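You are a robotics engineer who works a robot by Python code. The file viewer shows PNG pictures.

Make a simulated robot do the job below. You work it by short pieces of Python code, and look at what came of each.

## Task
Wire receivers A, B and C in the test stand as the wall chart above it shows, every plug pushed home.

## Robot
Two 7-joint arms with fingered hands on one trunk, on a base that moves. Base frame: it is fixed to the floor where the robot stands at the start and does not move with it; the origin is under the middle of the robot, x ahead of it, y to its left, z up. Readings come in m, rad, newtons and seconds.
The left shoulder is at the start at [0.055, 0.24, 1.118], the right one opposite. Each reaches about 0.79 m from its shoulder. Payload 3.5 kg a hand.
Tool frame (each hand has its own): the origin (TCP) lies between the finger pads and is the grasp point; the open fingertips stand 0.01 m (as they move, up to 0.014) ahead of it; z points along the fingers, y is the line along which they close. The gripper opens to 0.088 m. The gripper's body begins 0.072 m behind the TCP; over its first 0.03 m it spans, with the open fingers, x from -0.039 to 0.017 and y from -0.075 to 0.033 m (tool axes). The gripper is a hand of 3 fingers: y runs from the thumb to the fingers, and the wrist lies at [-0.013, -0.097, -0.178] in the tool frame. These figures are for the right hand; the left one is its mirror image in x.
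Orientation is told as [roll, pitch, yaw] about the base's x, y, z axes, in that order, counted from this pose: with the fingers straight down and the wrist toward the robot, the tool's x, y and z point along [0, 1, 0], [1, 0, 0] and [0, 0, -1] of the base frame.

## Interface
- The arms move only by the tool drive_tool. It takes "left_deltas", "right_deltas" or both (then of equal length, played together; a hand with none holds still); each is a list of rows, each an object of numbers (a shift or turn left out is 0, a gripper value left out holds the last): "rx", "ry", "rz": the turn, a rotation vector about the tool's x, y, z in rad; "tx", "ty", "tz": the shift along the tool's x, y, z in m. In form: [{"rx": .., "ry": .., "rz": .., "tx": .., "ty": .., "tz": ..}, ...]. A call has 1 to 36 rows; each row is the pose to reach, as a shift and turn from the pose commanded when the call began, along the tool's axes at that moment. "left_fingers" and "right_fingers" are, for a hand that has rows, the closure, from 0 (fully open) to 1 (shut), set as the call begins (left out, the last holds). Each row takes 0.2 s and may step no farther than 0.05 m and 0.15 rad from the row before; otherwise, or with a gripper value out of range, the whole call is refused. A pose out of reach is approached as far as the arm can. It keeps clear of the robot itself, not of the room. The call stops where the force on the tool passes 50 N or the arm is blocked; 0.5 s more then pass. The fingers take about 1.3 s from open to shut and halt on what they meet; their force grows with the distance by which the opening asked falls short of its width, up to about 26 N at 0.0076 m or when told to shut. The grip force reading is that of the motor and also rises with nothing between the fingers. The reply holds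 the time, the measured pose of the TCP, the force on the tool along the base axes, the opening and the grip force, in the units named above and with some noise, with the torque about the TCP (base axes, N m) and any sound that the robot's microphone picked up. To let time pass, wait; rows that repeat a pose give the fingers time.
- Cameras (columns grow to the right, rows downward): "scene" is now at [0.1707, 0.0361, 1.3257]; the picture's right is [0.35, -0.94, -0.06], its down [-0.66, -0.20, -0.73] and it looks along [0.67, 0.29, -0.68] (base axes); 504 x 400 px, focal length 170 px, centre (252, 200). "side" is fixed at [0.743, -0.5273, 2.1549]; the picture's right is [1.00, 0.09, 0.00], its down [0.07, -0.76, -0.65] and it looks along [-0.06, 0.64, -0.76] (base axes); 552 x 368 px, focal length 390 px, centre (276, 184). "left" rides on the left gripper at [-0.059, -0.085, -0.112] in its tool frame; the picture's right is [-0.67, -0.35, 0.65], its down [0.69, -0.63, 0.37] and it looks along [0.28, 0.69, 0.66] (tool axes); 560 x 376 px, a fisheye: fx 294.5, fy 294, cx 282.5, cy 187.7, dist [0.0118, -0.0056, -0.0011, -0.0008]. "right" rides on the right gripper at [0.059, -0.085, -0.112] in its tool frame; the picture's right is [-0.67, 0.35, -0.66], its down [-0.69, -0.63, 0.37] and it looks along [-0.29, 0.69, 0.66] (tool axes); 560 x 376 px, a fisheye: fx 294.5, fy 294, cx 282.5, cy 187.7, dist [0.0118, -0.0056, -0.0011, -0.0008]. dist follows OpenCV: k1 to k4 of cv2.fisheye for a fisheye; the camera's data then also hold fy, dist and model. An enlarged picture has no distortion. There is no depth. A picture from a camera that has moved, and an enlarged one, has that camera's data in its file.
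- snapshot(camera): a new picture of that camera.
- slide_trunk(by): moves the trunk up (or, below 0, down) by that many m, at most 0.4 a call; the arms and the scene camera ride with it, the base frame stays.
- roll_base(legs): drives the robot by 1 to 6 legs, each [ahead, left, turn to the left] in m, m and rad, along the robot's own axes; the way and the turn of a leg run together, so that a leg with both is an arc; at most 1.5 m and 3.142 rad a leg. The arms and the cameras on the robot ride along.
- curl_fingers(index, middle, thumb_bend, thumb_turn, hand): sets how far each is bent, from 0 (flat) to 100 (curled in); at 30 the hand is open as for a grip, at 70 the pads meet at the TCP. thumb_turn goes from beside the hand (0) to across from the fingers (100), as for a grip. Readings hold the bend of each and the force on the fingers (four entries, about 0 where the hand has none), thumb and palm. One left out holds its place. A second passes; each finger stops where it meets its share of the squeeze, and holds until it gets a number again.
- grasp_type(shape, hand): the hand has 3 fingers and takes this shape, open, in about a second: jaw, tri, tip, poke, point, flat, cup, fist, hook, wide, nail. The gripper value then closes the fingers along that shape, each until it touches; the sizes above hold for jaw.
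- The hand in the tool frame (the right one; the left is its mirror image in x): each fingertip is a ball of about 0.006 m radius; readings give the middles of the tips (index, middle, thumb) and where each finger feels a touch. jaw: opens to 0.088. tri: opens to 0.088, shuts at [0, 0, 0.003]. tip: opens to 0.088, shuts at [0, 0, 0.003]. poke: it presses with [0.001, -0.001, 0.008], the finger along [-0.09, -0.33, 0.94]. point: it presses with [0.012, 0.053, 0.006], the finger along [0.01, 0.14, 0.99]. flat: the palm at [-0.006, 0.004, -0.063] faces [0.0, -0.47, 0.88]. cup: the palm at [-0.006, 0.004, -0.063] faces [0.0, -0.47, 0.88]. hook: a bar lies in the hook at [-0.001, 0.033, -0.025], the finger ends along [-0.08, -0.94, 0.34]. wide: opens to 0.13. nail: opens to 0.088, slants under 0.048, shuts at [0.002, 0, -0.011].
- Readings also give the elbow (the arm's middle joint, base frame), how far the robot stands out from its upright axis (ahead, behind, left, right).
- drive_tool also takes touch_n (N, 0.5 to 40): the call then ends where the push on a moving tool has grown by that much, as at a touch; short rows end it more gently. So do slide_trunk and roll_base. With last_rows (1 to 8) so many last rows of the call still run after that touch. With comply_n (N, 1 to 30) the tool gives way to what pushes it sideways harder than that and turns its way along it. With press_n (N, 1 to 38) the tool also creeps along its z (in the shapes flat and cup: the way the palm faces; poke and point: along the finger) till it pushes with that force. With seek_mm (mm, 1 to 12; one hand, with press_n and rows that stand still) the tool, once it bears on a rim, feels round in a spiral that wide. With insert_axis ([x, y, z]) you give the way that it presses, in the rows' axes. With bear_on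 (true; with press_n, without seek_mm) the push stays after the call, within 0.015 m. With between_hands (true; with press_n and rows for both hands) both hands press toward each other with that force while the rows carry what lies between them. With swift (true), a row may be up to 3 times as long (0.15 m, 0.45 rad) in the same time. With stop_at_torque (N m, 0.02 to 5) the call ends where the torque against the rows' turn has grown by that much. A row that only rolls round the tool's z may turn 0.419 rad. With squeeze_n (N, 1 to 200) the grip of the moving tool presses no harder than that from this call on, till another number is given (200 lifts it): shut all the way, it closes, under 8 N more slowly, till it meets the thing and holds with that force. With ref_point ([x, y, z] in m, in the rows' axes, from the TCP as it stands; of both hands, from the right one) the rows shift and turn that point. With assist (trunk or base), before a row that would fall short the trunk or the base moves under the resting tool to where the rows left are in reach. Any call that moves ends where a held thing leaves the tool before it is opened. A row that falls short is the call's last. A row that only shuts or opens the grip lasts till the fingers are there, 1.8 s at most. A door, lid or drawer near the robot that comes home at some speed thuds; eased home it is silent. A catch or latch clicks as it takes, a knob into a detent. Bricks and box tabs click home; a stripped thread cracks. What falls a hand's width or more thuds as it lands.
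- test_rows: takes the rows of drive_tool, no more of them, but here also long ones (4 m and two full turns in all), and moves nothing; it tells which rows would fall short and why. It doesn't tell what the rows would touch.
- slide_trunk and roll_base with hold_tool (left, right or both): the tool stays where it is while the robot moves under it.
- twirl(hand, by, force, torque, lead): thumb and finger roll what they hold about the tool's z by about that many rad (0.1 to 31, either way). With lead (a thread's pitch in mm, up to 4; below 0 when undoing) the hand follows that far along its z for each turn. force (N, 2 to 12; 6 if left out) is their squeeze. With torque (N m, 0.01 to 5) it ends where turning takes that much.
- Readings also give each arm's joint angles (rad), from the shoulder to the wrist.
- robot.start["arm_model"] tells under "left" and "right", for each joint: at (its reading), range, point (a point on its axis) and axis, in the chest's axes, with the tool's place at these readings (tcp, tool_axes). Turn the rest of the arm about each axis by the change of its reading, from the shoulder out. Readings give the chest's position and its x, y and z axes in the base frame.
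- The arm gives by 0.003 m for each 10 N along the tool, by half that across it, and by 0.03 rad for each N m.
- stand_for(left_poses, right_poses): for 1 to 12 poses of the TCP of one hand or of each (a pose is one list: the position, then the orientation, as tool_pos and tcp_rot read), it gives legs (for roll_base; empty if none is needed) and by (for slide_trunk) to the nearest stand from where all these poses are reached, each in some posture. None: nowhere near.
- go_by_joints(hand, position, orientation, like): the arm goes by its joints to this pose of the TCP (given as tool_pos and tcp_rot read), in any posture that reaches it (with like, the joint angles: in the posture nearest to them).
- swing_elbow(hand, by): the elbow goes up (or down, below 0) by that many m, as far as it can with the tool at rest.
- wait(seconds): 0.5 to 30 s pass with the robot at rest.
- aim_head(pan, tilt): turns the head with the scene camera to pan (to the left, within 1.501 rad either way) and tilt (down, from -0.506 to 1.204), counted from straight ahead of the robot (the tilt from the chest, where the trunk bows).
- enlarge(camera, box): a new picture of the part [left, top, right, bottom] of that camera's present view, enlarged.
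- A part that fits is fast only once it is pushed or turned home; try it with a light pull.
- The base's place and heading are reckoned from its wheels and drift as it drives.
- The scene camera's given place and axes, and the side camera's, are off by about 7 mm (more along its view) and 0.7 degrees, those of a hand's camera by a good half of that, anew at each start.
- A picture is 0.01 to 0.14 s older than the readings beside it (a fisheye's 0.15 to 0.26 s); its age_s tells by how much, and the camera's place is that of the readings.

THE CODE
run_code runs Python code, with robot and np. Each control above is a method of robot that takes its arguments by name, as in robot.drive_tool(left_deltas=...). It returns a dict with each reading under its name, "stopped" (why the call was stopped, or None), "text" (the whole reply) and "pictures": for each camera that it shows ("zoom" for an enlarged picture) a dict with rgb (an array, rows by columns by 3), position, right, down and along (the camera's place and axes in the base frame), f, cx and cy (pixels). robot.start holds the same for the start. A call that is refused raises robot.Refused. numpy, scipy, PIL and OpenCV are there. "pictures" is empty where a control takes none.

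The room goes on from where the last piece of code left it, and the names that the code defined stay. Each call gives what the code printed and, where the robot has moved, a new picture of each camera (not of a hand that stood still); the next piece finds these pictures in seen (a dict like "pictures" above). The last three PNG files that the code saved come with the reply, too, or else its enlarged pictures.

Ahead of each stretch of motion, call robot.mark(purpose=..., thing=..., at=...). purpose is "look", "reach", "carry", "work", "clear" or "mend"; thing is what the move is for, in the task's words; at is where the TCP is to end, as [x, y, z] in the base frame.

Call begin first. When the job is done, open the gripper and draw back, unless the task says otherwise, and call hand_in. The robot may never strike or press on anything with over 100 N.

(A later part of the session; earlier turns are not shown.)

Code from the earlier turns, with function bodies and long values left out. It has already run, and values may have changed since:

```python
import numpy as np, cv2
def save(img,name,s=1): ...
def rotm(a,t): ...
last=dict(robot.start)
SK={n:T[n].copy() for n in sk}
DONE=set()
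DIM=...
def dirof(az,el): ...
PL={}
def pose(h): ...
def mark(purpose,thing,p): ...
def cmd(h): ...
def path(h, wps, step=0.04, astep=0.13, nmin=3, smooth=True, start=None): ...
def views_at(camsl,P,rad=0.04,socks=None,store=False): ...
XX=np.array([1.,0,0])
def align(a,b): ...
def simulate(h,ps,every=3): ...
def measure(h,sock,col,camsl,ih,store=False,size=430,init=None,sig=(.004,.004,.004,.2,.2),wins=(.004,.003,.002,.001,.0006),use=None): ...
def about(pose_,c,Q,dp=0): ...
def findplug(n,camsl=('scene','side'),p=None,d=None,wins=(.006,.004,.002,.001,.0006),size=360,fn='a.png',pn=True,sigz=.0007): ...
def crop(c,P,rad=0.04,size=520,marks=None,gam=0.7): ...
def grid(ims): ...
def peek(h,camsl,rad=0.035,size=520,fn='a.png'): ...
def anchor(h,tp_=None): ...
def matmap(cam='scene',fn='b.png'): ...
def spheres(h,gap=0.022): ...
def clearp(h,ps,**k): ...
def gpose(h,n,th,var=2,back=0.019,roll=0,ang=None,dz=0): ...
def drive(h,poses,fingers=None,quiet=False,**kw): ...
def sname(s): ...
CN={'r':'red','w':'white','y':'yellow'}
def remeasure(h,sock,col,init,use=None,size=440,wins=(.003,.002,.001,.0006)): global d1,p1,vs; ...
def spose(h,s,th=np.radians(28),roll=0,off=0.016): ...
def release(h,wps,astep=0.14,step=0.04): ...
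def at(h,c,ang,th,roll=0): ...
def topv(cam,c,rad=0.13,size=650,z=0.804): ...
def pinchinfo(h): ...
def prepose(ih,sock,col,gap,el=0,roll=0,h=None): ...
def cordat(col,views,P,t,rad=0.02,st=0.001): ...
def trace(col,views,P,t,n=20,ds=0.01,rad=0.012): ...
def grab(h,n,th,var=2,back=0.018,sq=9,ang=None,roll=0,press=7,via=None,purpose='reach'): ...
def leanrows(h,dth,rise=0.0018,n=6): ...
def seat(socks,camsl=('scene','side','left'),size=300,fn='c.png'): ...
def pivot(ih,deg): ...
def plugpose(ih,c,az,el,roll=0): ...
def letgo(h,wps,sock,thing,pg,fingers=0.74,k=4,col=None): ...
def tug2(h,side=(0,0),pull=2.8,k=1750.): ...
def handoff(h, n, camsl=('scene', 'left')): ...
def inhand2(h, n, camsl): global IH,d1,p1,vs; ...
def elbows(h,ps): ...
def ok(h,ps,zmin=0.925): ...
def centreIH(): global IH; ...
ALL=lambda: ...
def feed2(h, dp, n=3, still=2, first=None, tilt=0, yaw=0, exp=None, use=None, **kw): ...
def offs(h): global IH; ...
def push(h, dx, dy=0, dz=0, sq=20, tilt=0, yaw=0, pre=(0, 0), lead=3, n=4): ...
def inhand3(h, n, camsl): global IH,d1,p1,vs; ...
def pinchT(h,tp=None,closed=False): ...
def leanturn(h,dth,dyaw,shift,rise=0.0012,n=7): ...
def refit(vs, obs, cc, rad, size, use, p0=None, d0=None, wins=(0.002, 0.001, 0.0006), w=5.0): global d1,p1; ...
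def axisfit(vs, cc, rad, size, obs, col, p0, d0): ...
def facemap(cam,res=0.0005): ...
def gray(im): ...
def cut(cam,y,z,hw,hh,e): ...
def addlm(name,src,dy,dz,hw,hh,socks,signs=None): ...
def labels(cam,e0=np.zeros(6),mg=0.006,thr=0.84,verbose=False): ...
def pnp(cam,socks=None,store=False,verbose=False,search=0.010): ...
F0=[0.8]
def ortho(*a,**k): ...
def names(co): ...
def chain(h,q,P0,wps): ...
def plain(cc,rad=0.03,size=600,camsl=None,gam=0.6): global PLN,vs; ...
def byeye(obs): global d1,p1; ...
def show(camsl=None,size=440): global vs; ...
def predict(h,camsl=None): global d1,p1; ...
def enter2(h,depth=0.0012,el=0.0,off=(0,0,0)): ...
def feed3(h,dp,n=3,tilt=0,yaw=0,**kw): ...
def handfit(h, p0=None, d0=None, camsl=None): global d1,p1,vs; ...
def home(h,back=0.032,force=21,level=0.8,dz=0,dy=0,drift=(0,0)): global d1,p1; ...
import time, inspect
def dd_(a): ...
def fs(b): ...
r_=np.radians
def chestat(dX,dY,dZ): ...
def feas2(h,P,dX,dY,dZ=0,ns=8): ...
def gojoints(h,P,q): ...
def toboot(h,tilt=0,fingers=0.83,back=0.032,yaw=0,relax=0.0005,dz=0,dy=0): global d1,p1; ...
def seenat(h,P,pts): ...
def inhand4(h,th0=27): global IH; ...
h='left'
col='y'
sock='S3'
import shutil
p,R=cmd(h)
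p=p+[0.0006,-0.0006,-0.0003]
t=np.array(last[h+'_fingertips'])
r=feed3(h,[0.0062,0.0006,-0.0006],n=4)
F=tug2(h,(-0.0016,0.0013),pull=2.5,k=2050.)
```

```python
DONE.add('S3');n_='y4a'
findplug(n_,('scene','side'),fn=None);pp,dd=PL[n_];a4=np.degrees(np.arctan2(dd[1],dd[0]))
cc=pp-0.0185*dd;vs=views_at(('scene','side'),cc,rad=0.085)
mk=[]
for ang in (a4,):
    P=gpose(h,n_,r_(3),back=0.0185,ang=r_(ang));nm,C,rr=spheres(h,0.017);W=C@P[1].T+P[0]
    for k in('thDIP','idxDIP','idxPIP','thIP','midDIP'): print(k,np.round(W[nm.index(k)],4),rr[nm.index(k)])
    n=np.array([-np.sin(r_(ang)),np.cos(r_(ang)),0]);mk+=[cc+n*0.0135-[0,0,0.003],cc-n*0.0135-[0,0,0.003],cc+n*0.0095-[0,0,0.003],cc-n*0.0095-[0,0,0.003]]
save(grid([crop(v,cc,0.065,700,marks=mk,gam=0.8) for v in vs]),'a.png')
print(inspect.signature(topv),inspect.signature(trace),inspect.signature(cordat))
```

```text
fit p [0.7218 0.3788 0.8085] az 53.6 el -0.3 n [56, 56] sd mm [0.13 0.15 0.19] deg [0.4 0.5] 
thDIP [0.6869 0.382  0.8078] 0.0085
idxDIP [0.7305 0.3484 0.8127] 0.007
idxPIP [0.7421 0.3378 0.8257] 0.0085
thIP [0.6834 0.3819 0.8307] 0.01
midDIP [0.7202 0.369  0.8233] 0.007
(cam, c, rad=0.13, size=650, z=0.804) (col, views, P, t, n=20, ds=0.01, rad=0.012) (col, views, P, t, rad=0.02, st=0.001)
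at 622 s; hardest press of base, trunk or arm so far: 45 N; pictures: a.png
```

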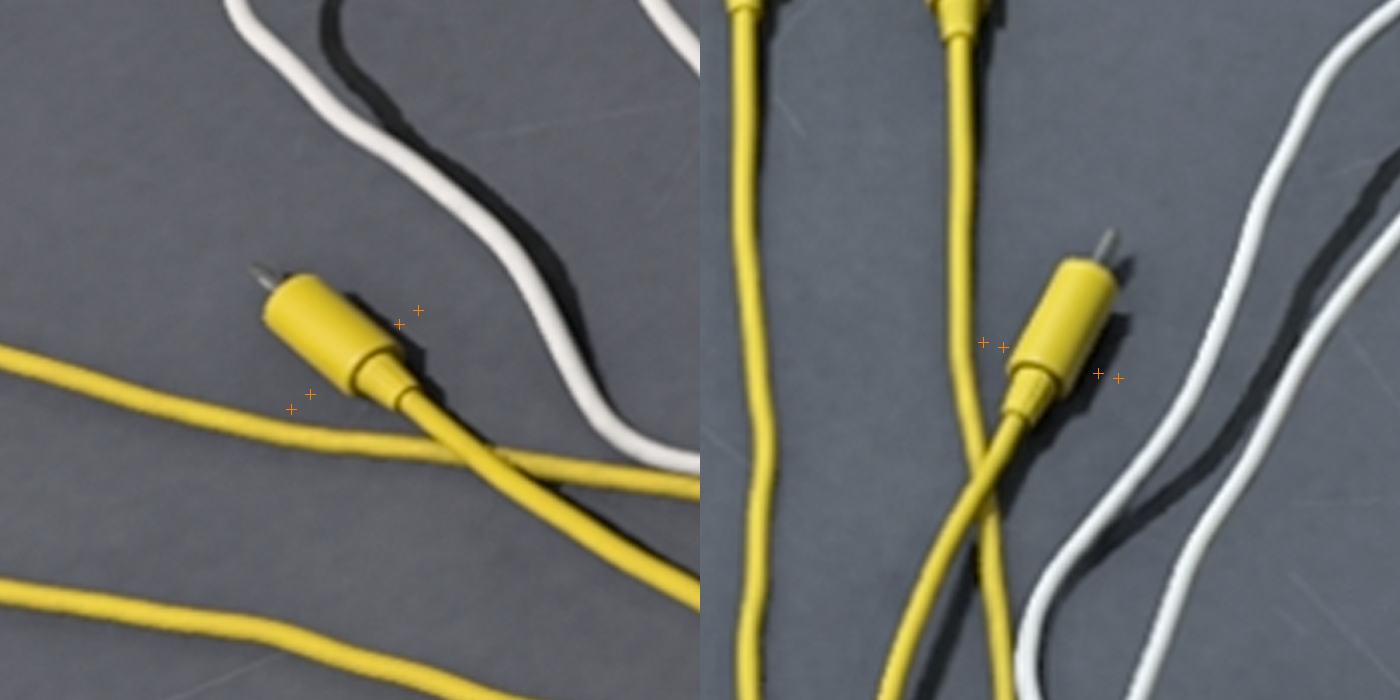

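```python
ROLL=r_(5)
pg,Rg=gpose(h,n_,r_(3),back=0.018,roll=ROLL);hov=(pg+[0,0,0.045],Rg)
wp=at(h,[0.765,0.09,1.10],r_(10),r_(25))
p,R=cmd(h)
ps=release(h,[wp,at(h,[0.70,0.25,1.0],r_(35),r_(12)),(hov[0]+[-0.005,-0.01,0.04],hov[1]),hov]);clearp(h,ps[2:],gap=0.02,skip=('S3',));simulate(h,ps);print(len(ps));assert ok(h,ps)
r=letgo(h,[wp,at(h,[0.70,0.25,1.0],r_(35),r_(12)),(hov[0]+[-0.005,-0.01,0.04],hov[1]),hov],'S3','yellow lead plug',pg,fingers=0.815)
sock='S2'
e,im=handoff(h,n_,('scene','side'));save(im,'a.png');print(last[h+'_fingertips'])
peek(h,('scene','side'),rad=0.04,size=500,fn='b.png')
```

```text
clearance 28.3 mm midPIP-sel row 0/15
    [0.848 0.036 1.067] [ 1.5   0.44 -0.63  1.02  1.72 -1.45 -0.61] 0.0 [0.55 0.29 1.13]
    [0.818 0.049 1.095] [ 1.49  0.54 -0.64  1.23  1.76 -1.52 -0.4 ] 0.0 [0.55 0.32 1.13]
    [0.755 0.129 1.067] [ 1.29  0.83 -0.64  1.69  1.75 -1.55  0.03] 0.0 [0.51 0.41 1.11]
    [0.718 0.217 1.011] [ 1.03  1.06 -0.56  1.89  1.73 -1.47  0.2 ] 0.0 [0.45 0.48 1.09]
    [0.705 0.298 0.941] [ 0.79  1.17 -0.51  1.86  1.68 -1.35  0.23] 0.0 [0.4  0.52 1.07]
    [0.71  0.362 0.857] [ 0.64  1.13 -0.5   1.65  1.61 -1.23  0.14] 0.0 [0.38 0.52 1.04]
    [0.712 0.366 0.841] [ 0.63  1.11 -0.51  1.61  1.59 -1.2   0.1 ] 0.0 [0.38 0.51 1.04]
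min margin 0.59
17
elbow lowest [0.379 0.515 1.036] row 16 end [0.38 0.51 1.04] ikerr 0.000
clearance 28.3 mm midPIP-sel row 0/15
elbow lowest [0.379 0.515 1.036] row 16 end [0.38 0.51 1.04] ikerr 0.000
t 623.8 left p [0.8157 0.0494 1.0963] F [ 0.3 -0.3 -0.8] w 0.0164 g 0.1 ff [0.0, 0.1, 0.0, 0.0, 0.1, 0.1] q [ 1.49  0.55 -0.64  1.25  1.76 -1.53 -0.38] stop: None
  >> hardest press of base, trunk or arm so far: 45 N | stops so far: 1
elbow lowest [0.379 0.514 1.035] row 12 end [0.38 0.51 1.04] ikerr 0.000
t 627.7 left p [0.7115 0.3659 0.841 ] F [-0.4 -0.4 -1.1] w 0.0164 g 0.1 ff [0.0, 0.1, 0.0, 0.1, 0.0, 0.1] q [ 0.63  1.11 -0.51  1.63  1.59 -1.21  0.11] stop: None
  >> hardest press of base, trunk or arm so far: 45 N | stops so far: 1
fit p [0.722  0.3788 0.8075] az 53.7 el -0.3 n [56, 56] sd mm [0.13 0.16 0.2 ] deg [0.4 0.5] 
fit p [0.7235 0.3766 0.8073] az 53.7 el -0.4 n [50] sd mm [0.16 0.15 0.01] deg [0.6 0.6] 
true-reading mm [-1.5  2.3  0.2] deg -0.0 reading-cmd [-0.5 -0.3  0.1]
[[-0.002, 0.0147, -0.0101], [0.0066, -0.0044, -0.0408], [-0.0022, -0.0154, -0.0104]]
at 628 s; hardest press of base, trunk or arm so far: 45 N; pictures: scene, left, side, a.png, b.png
```

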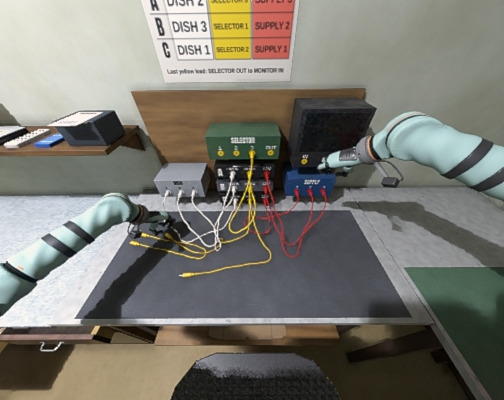

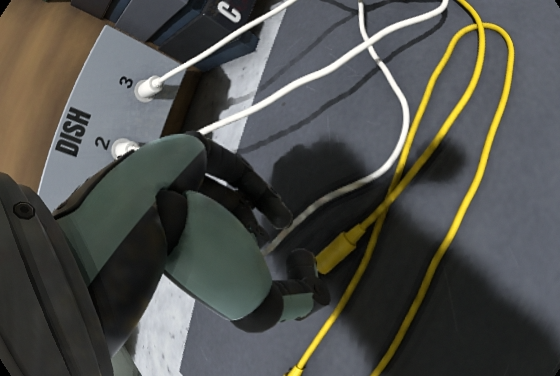

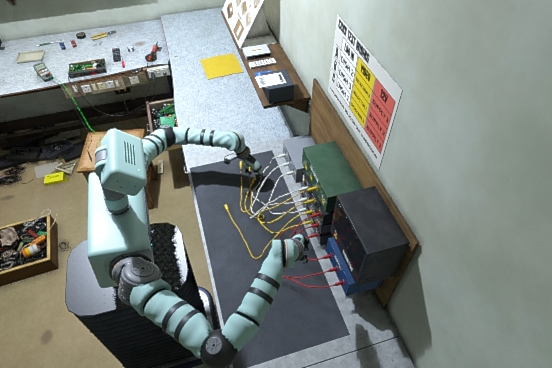

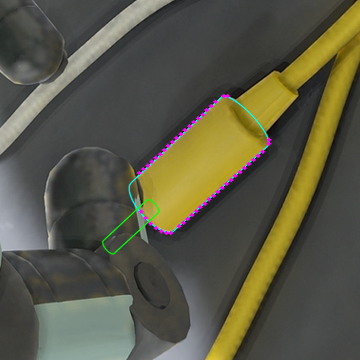

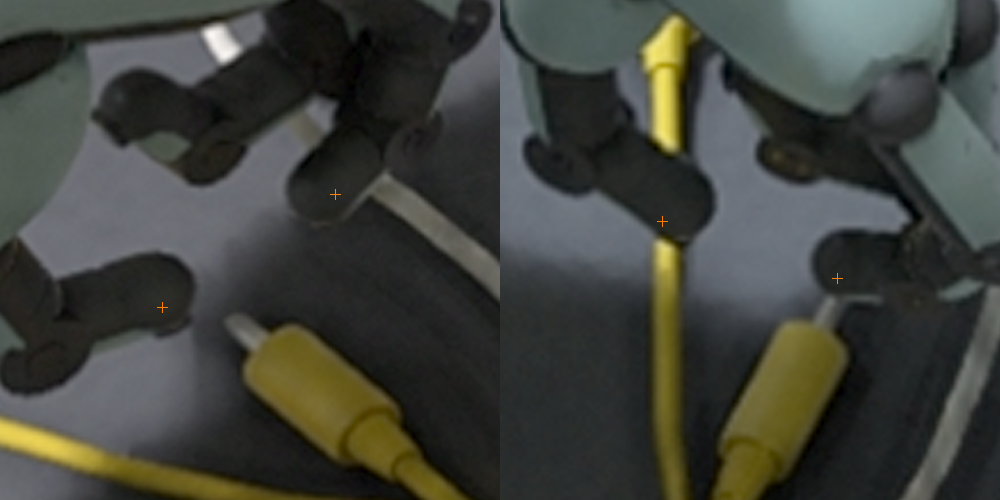

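```python
pt,Rt=pose(h);anchor(h,(pt+[-0.0012,0.002,0],Rt))
sep=grab(h,n_,r_(3),back=0.018,roll=ROLL,sq=6,press=3.5)
inhand3(h,n_,('scene','side'));pinchinfo(h);shutil.copy('a.png','b.png');inhand4(h,3)
```

```text
elbow lowest [0.376 0.502 1.011] row 5 end [0.38 0.5  1.01] ikerr 0.000
  >> hardest press of base, trunk or arm so far: 45 N | stops so far: 1
  >> hardest press of base, trunk or arm so far: 45 N | stops so far: 1
  >> hardest press of base, trunk or arm so far: 45 N | stops so far: 1
  >> hardest press of base, trunk or arm so far: 45 N | stops so far: 1
t 632.0 left p [0.711  0.3651 0.7972] F [-0.4 -0.2  3.2] w 0.017 g 0.0 ff [1.1, 0.0, 0.0, 0.0, 0.1, 0.1] q [ 0.59  1.04 -0.53  1.56  1.51 -1.12  0.04] stop: None
t 633.7 left p [0.7111 0.3635 0.7963] F [ 0.2 -0.6  3.1] w 0.0073 g 6.1 ff [7.9, 0.1, 0.1, 0.1, 5.6, 0.0] q [ 0.59  1.04 -0.53  1.56  1.51 -1.12  0.04] stop: None
  >> hardest press of base, trunk or arm so far: 45 N | stops so far: 1
[[-0.0028  0.0079 -0.0111]
 [-0.0024 -0.0119 -0.0128]] [[-0.0044, 0.0058, -0.0089], None, [-0.0023, -0.0081, -0.0106]]
tip separation 19.9
fit p [0.7217 0.3784 0.8079] az 51.0 el -1.0 n [50, 44] sd mm [0.2  0.2  0.39] deg [0.4 1.1] 
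fit p [0.7219 0.3777 0.8077] az 50.6 el -0.5 n [34] sd mm [0.63 0.22 0.71] deg [0.9 1.4] 
IH (array([ 0.0185, -0.0006, -0.0104]), array([0.9969, 0.0538, 0.0569]))
pinch 21.2 mm behind shoulder; axis-pinch [-0.   0.2  0.3] theta 3.3 yaw 3.1
fit p [0.7205 0.377  0.8089] az 53.4 el 4.3 n [32] sd mm [0.85 0.35 0.92] deg [2.6 4.1] 
pinch 19.7 mm behind shoulder; axis-pinch [0.  0.5 0.8] theta -1.3 yaw -0.2
at 634 s; hardest press of base, trunk or arm so far: 45 N; pictures: scene, left, side, b.png, a.png
```

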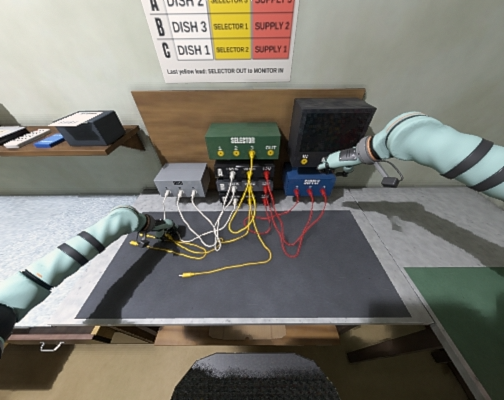

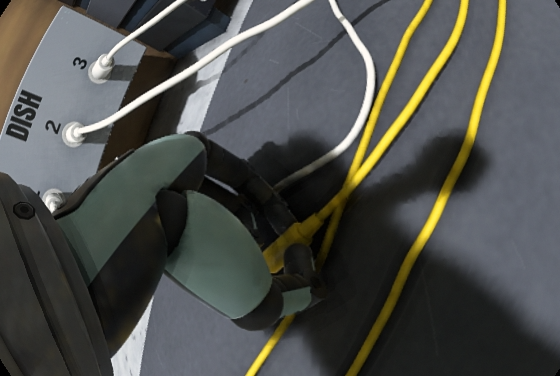

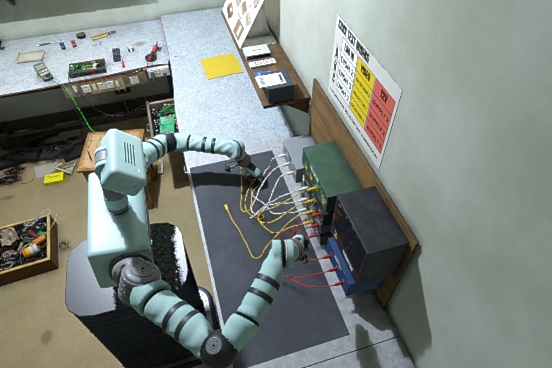

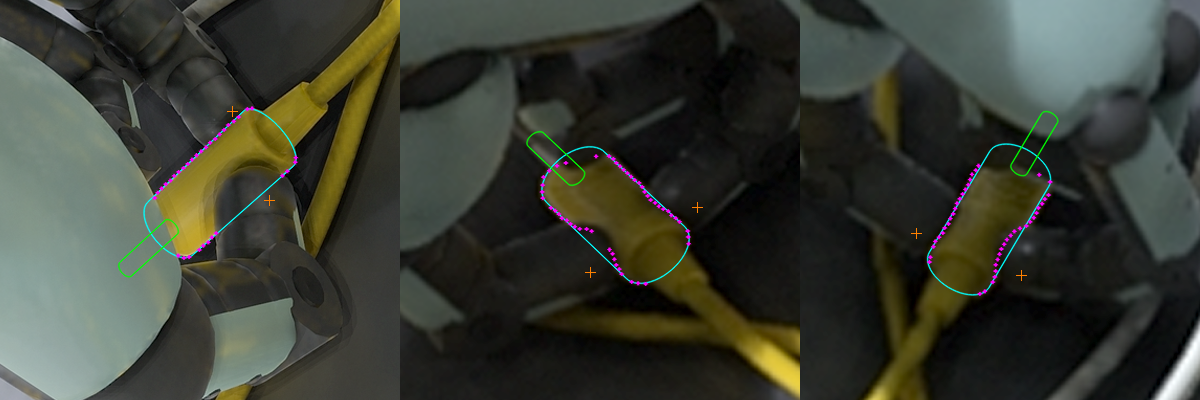

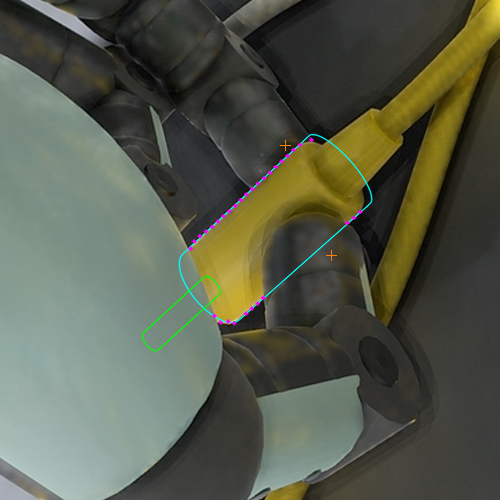

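```python
d=np.array([0.9969,0.03,0.05]);IH=(np.array([0.0178,-0.0008,-0.0106]),d/np.linalg.norm(d))
ps=leanrows(h,38,rise=0.0006,n=7);simulate(h,ps,every=2);clearp(h,ps,gap=0.012)
assert ok(h,ps,zmin=0.93)
mark('carry','yellow lead plug to SELECTOR 2',spose(h,sock)[0])
r=drive(h,ps+[ps[-1]]);print(last[h+'_fingertips'],last.get(h+'_touch'))
inhand4(h,28)
```

```text
[0.711 0.364 0.796] [ 0.58  1.03 -0.54  1.59  1.41 -1.1   0.06] 0.0 [0.37 0.5  1.01]
    [0.712 0.365 0.797] [ 0.53  1.03 -0.55  1.72  1.09 -1.09  0.22] 0.0 [0.36 0.51 1.  ]
    [0.712 0.365 0.799] [ 0.47  0.98 -0.56  1.82  0.74 -1.14  0.35] 0.0 [0.35 0.5  0.99]
    [0.713 0.366 0.801] [ 0.44  0.94 -0.57  1.86  0.5  -1.19  0.4 ] 0.0 [0.34 0.49 0.97]
min margin 0.66
clearance 9.5 mm idxPIP-mat row 6/7
elbow lowest [0.344 0.491 0.972] row 6 end [0.34 0.49 0.97] ikerr 0.000
t 635.6 left p [0.7123 0.3655 0.8006] F [1.  2.  2.9] w 0.0067 g 5.8 ff [6.9, 0.0, 0.0, 0.1, 6.2, 0.0] q [ 0.44  0.94 -0.57  1.87  0.51 -1.21  0.41] stop: None
  >> hardest press of base, trunk or arm so far: 45 N | stops so far: 1
[[-0.0028, 0.0079, -0.0111], [0.0061, -0.0029, -0.0499], [-0.0004, -0.013, -0.0118]] [[-0.0023, 0.0041, -0.008], None, [-0.0009, -0.0079, -0.0098]]
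fit p [0.7168 0.3743 0.8111] az 51.0 el 5.1 n [37] sd mm [1.02 0.52 0.28] deg [1.1 0.9] 
pinch 18.8 mm behind shoulder; axis-pinch [ 0.7 -0.8 -0.9] theta 35.6 yaw 5.1
at 636 s; hardest press of base, trunk or arm so far: 45 N; pictures: scene, left, side, a.png
```

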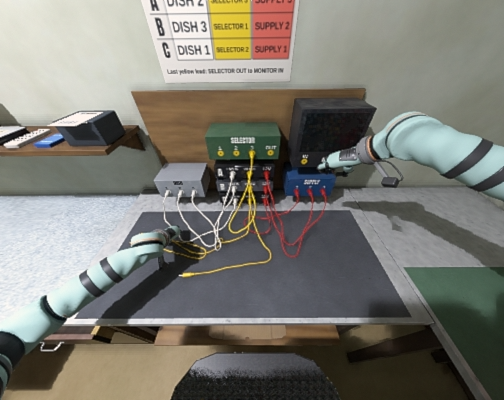

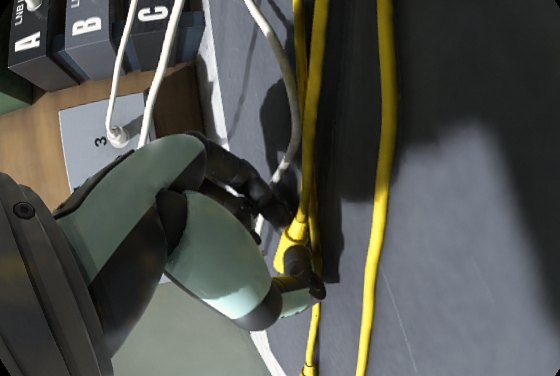

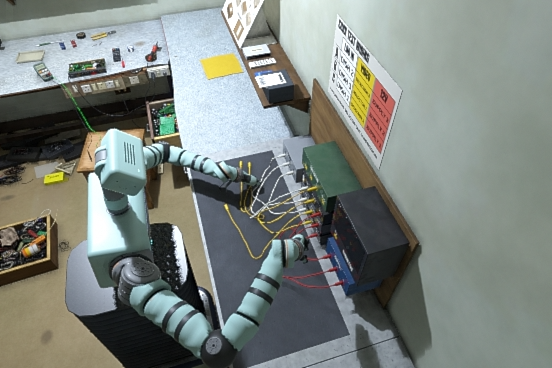

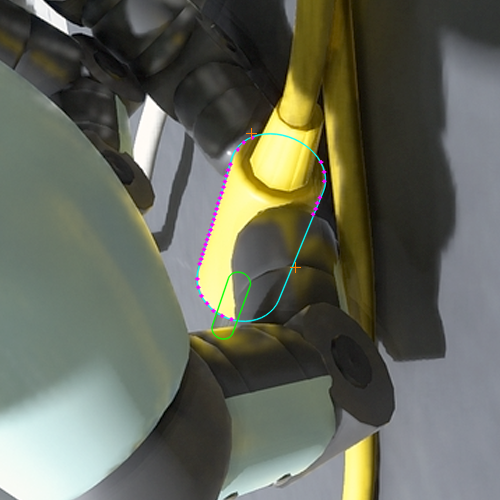

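```python
IHe=pivot(IH,10)
pre=prepose(IHe,sock,col,0.012,el=3,roll=-5)
p,R=cmd(h)
lift=[(p+[0,0,0.003],R),(p+[-0.001,0,0.009],R),(p+[-0.003,-0.002,0.018],R)]
wps=[plugpose(IHe,[0.695,0.35,0.875],47,10,3),plugpose(IHe,[0.66,0.265,0.96],28,5,0),plugpose(IHe,[0.685,0.155,1.055],8,4,-3),plugpose(IHe,[0.785,0.099,1.081],0,3,-5),pre]
ps=path(h,wps,start=lift[-1],step=0.03,astep=0.11)
allp=lift+ps;print(len(allp));simulate(h,allp,every=3);clearp(h,ps,gap=0.012);assert ok(h,allp)
r=drive(h,lift,squeeze_n=9);t=np.array(last[h+'_fingertips']);sep=np.linalg.norm(t[0]-t[2]);print(sep,last.get(h+'_touch'))
if sep>0.0165 and min(last[h+'_finger forces'][0],last[h+'_finger forces'][4])>3:
    r=drive(h,ps+[ps[-1]],squeeze_n=10);print(last[h+'_fingertips'],last.get(h+'_touch'))
    p1,d1,vs=measure(h,sock,col,ALL(),IHe,use=(h,'scene','right'))
```

```text
22
    [0.713 0.366 0.804] [ 0.44  0.94 -0.57  1.87  0.51 -1.19  0.41] 0.0 [0.34 0.49 0.97]
    [0.705 0.358 0.829] [ 0.44  0.98 -0.54  1.95  0.61 -1.27  0.42] 0.0 [0.34 0.5  0.98]
    [0.677 0.313 0.891] [ 0.49  1.09 -0.48  2.17  0.91 -1.35  0.4 ] 0.0 [0.35 0.52 1.02]
    [0.653 0.257 0.949] [ 0.61  1.16 -0.46  2.3   1.19 -1.36  0.32] 0.0 [0.37 0.52 1.05]
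    [0.665 0.194 1.005] [ 0.87  1.09 -0.51  2.24  1.43 -1.41  0.22] 0.0 [0.42 0.5  1.07]
    [0.696 0.138 1.05 ] [ 1.09  0.95 -0.56  2.04  1.61 -1.43  0.05] 0.0 [0.47 0.45 1.08]
    [0.769 0.098 1.068] [ 1.25  0.75 -0.59  1.64  1.7  -1.42 -0.25] 0.0 [0.52 0.39 1.09]
    [0.835 0.09  1.065] [ 1.36  0.6  -0.58  1.26  1.72 -1.39 -0.5 ] 0.0 [0.54 0.35 1.1 ]
min margin 0.22
clearance 5.8 mm idxPIP-S3 row 18/19
elbow lowest [0.345 0.492 0.973] row 0 end [0.54 0.35 1.1 ] ikerr 0.000
t 636.7 left p [0.7108 0.3644 0.8178] F [ 1.3  0.5 -0.4] w 0.0051 g 9.2 ff [7.9, 0.0, 0.0, 0.0, 8.0, 0.0] q [ 0.44  0.96 -0.55  1.92  0.56 -1.27  0.42] stop: None
  >> hardest press of base, trunk or arm so far: 45 N | stops so far: 1
0.02022992832414391 [[-0.0017, 0.0043, -0.0071], None, [-0.0008, -0.0073, -0.0093]]
t 641.3 left p [0.8379 0.0895 1.0638] F [ 1.  -0.5 -0.5] w 0.0048 g 10.0 ff [9.3, 0.0, 0.0, 0.0, 9.3, 0.0] q [ 1.36  0.6  -0.58  1.27  1.71 -1.4  -0.48] stop: None
  >> hardest press of base, trunk or arm so far: 45 N | stops so far: 1
[[-0.0044, 0.0069, -0.0101], [0.0066, -0.0019, -0.0501], [-0.0016, -0.0102, -0.012]] [[-0.0037, 0.0039, -0.01], None, [-0.0018, -0.0077, -0.0098]]
fit p [0.849  0.0913 1.0733] az -3.3 el 4.4 n [39, 17, 53] sd mm [0.15 0.14 0.12] deg [0.4 0.4] 
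tip-socket mm [-10.1  -3.2  -2.1] shoulder [-23.   -2.4  -3.1] in hand [ 0.0144  0.0002 -0.0031] [0.8985 0.1635 0.4074]
at 641 s; hardest press of base, trunk or arm so far: 45 N; pictures: scene, left, side, a.png
```

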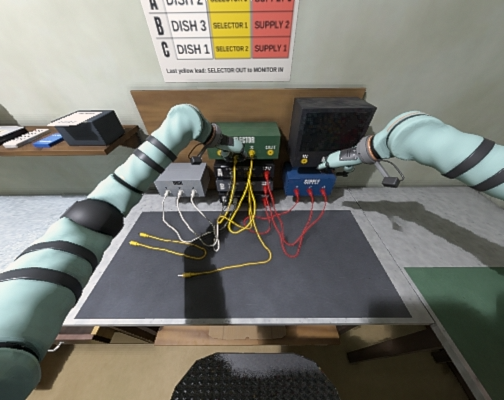

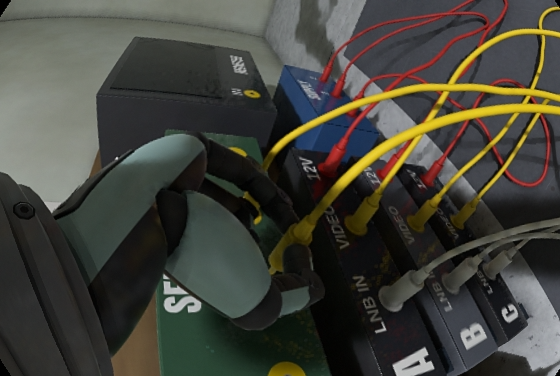

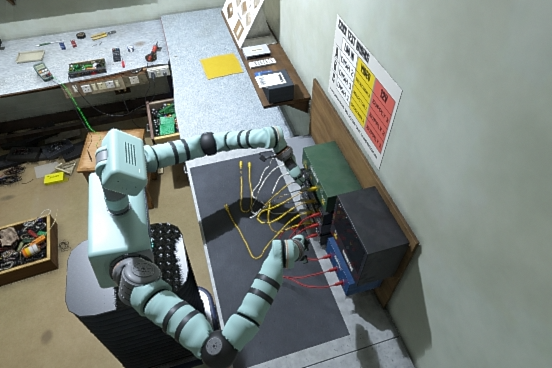

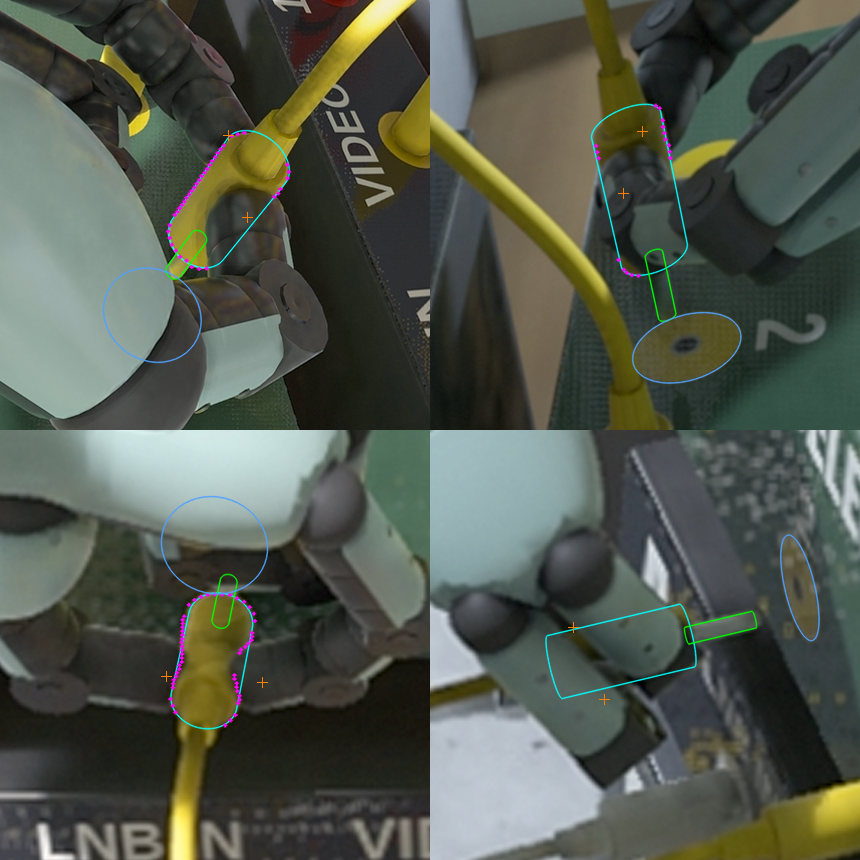

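```python
offs(h);anchor(h)
def enter3(h,depth=0.002,el=3.0,az=0.0,roll=0.0,use=None,go=True,off=(0,0,0),deep=0.007):
    P=cmd(h);Lp=DIM[col]['Lp'];tip=p1+d1*Lp;dn=dirof(r_(az),r_(el));Q=rotm(dn,r_(roll))@align(d1,dn);gap=min(0.003,SK[sock][0]-tip[0])
    a=about(P,tip,Q,SK[sock]-XX*gap-tip+np.array(off));n=max(2,int(np.ceil((gap+depth)/0.0016)))
    ps=path(h,[a],nmin=2,astep=0.06)+[(a[0]+XX*(gap+depth)*(i+1)/n,a[1]) for i in range(n)];ps+=[ps[-1]]*2
    cl=clearp(h,[(a[0]+XX*(gap+deep),a[1])],gap=0.009)
    if not go or cl<0.001: return False
    mark('work',CN[col]+' lead plug into '+sname(sock),a[0]+XX*(gap+Lp))
    r=drive(h,ps);print(last[h+'_fingertips'],last.get(h+'_touch'))
    remeasure(h,sock,col,(SK[sock]+XX*(depth-Lp),dn),use);return True
for az,ro in((0,0),(-2,0),(-2,-4)): enter3(h,az=az,roll=ro,go=False)
print(enter3(h,el=3,az=-1.5,roll=-2,use=(h,'scene','right')))
```

```text
pinch 20.7 mm behind shoulder; axis-pinch [-0.3  0.   0.7] theta 24.2 yaw 8.9
axis-pinch (table) [ 0.1 -0.1 -0.7] pinch-socket [-43.7  -1.2  -4. ]
clearance 8.4 mm idxPIP-S3 row 0/1
clearance 9.2 mm idxPIP-S3 row 0/1
clearance 10.3 mm midPIP-sel row 0/1
clearance 10.0 mm midPIP-sel row 0/1
t 643.2 left p [0.8486 0.0924 1.0673] F [-0.8 -1.6 -0.7] w 0.0051 g 9.8 ff [11.3, 0.0, 0.0, 0.0, 9.7, 0.1] q [ 1.38  0.59 -0.56  1.2   1.73 -1.39 -0.5 ] stop: None
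  >> hardest press of base, trunk or arm so far: 45 N | stops so far: 1
[[-0.004, 0.0076, -0.0105], [0.0066, -0.0019, -0.0501], [-0.0015, -0.0106, -0.0124]] [[-0.0018, 0.0041, -0.0097], None, [-0.0019, -0.0069, -0.0096]]
fit p [0.8613 0.0951 1.0767] az 0.8 el 6.1 n [30, 16, 53] sd mm [0.22 0.13 0.14] deg [0.5 0.5] 
tip-socket mm [2.3 1.6 1.7] shoulder [-10.7   1.4   0.3] in hand [ 0.0159  0.0001 -0.0027] [0.9249 0.1256 0.3589]
True
at 643 s; hardest press of base, trunk or arm so far: 45 N; pictures: scene, left, side, a.png
```

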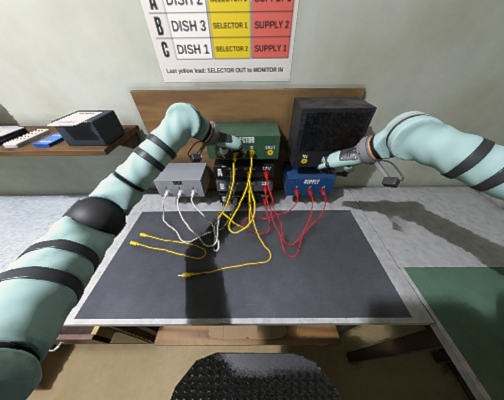

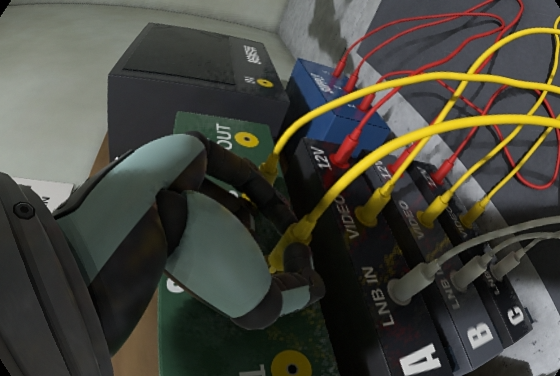

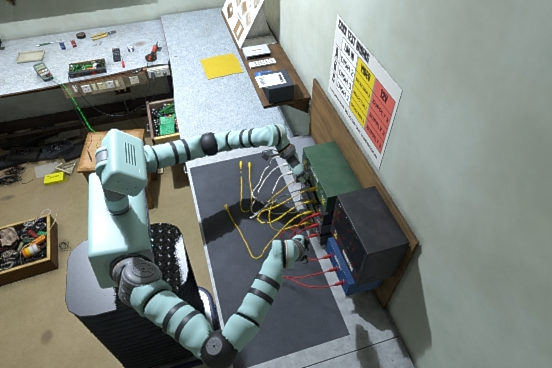

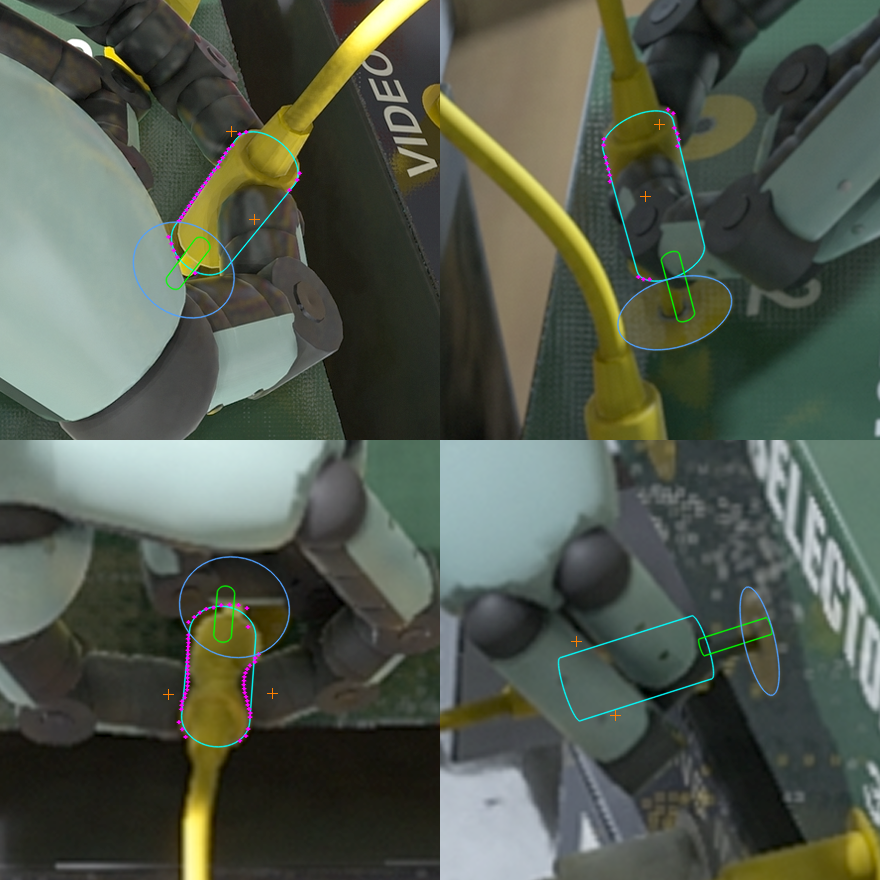

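```python
plain(SK[sock]-XX*0.012,rad=0.024,size=600)
```

```text
['left', 'right', 'scene', 'side']
at 643 s; hardest press of base, trunk or arm so far: 45 N; pictures: a.png
```

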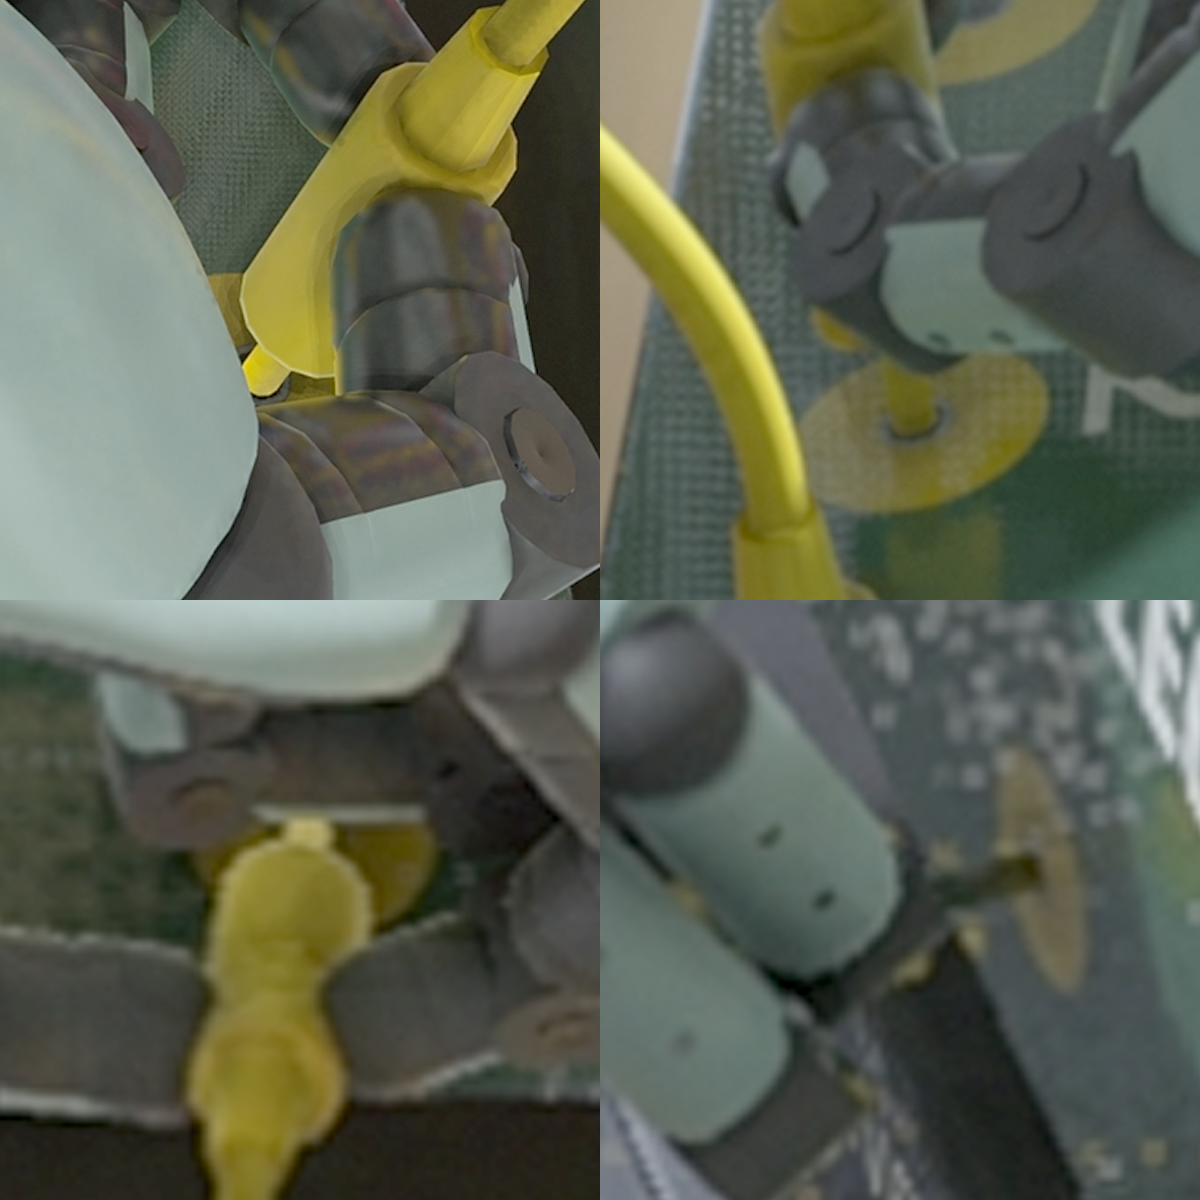

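```python
F0[0]=1;p1=SK[sock]+[-0.0110,0.0006,-0.0005]
r=feed2(h,[0.007,-0.0004,0.0008],n=4,tilt=2,first=(-0.0008,-0.0002),use=(h,'scene','right'))
print('deflection',np.round((pose(h)[0]-cmd(h)[0])*1000,1))
```

```text
clear (np.float64(0.008875691795343428), 'midPIP', 'sel')
t 644.7 left p [0.8557 0.0903 1.0677] F [-5.3 -1.3 -0.6] w 0.0055 g 9.9 ff [11.9, 0.1, 0.0, 0.1, 10.5, 0.1] q [ 1.38  0.57 -0.56  1.18  1.7  -1.36 -0.53] stop: None
  >> hardest press of base, trunk or arm so far: 45 N | stops so far: 1
[[-0.004, 0.0076, -0.0105], [0.0066, -0.0019, -0.0501], [-0.003, -0.011, -0.0115]] [[-0.0023, 0.0041, -0.0085], None, [-0.003, -0.007, -0.0101]]
fit p [0.8662 0.0952 1.0775] az 3.2 el 6.1 n [25, 20, 52] sd mm [0.28 0.21 0.21] deg [0.6 0.6] 
tip-socket mm [7.1 2.2 2.5] shoulder [-5.8  1.4  1.1] in hand [ 0.0145 -0.0022 -0.0037] [0.9184 0.087  0.3861]
deflection [-0.2 -1.1 -0.1]
at 645 s; hardest press of base, trunk or arm so far: 45 N; pictures: scene, left, side, a.png
```

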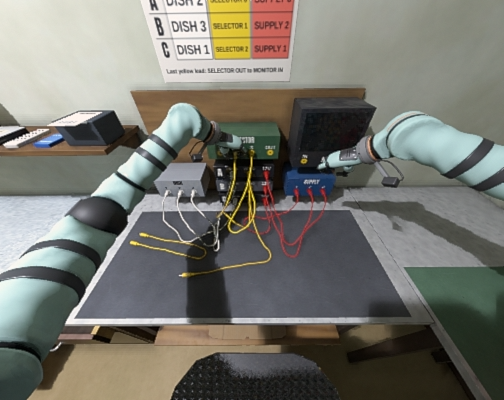

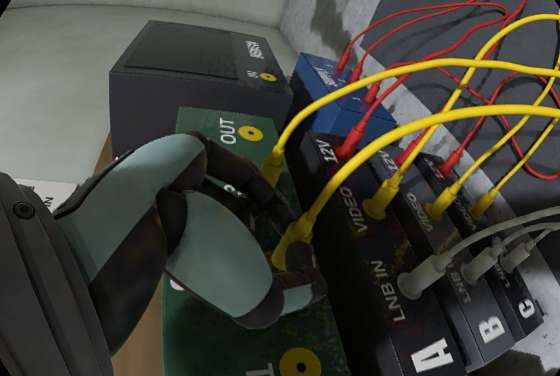

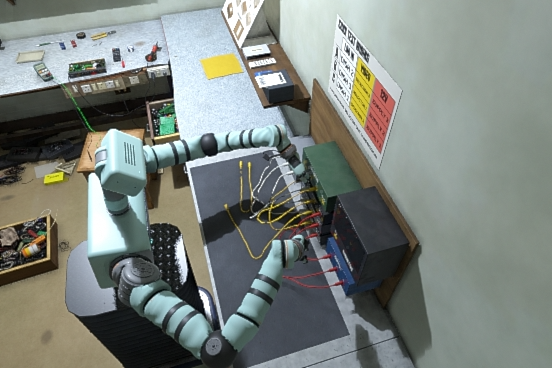

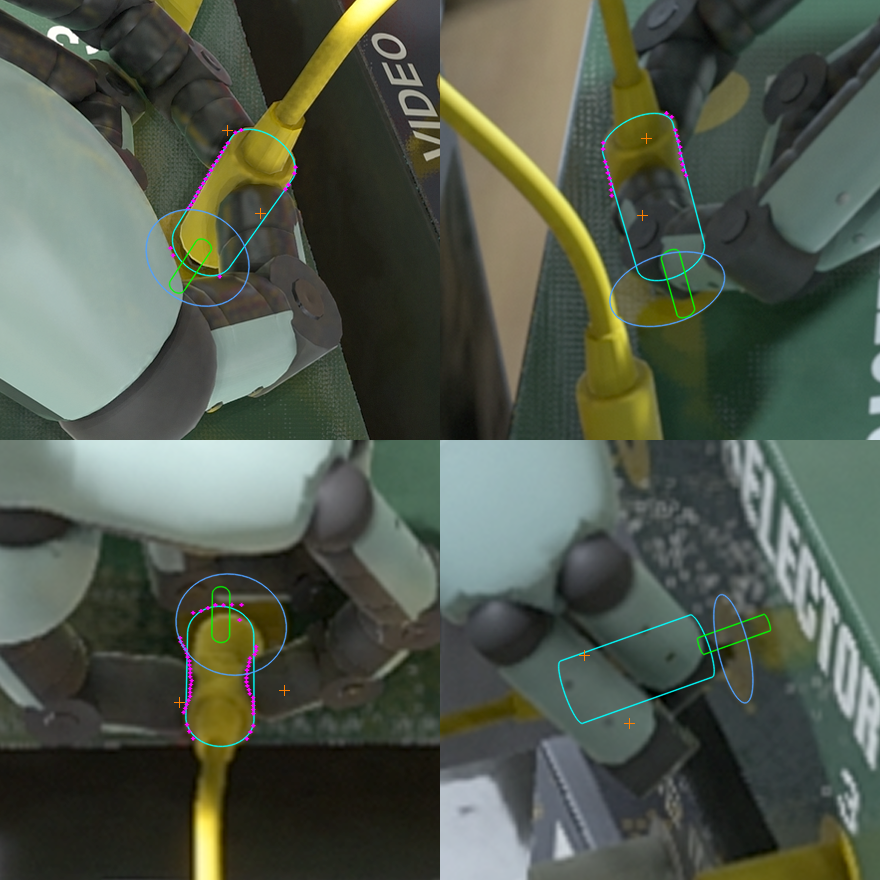

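```python
p1=SK[sock]+[-0.0058,0.0,-0.0002];d1=dirof(0,r_(2.5))
toboot(h,tilt=3,fingers=0.835,back=0.0305,dz=0.0005,yaw=-2)
remeasure(h,sock,col,(p1,d1),(h,'scene','right','side'))
print('pinch-socket',np.round((pinchT(h,closed=True)-SK[sock])*1000,1),last[h+'_fingertips'])
shutil.copy('a.png','b.png')
plain(SK[sock]-XX*0.022,rad=0.028,size=600)
```

```text
move [-13.2  -1.2  -0.3]
clearance 7.7 mm idxPIP-S3 row 4/7
t 646.3 left p [0.8445 0.0907 1.0659] F [-0.3 -0.1  0.1] w 0.0151 g 0.0 ff [0.0, 0.0, 0.1, 0.0, 0.0, 0.0] q [ 1.33  0.6  -0.55  1.29  1.67 -1.33 -0.54] stop: None
  >> hardest press of base, trunk or arm so far: 45 N | stops so far: 1
fit p [0.8657 0.0934 1.076 ] az -0.6 el 3.1 n [27, 20, 36, 29] sd mm [0.11 0.15 0.12] deg [0.5 0.5] 
tip-socket mm [ 6.7 -0.4  0.3] shoulder [-6.3 -0.3 -0.4] in hand [0.0235 0.0006 0.0024] [0.8701 0.1065 0.4812]
pinch-socket [-37.6  -0.3  -1.6] [[-0.0017, 0.0143, -0.0098], [0.0073, -0.002, -0.0401], [-0.0017, -0.0138, -0.0107]]
['left', 'right', 'scene', 'side']
at 646 s; hardest press of base, trunk or arm so far: 45 N; pictures: scene, left, side, b.png, a.png
```

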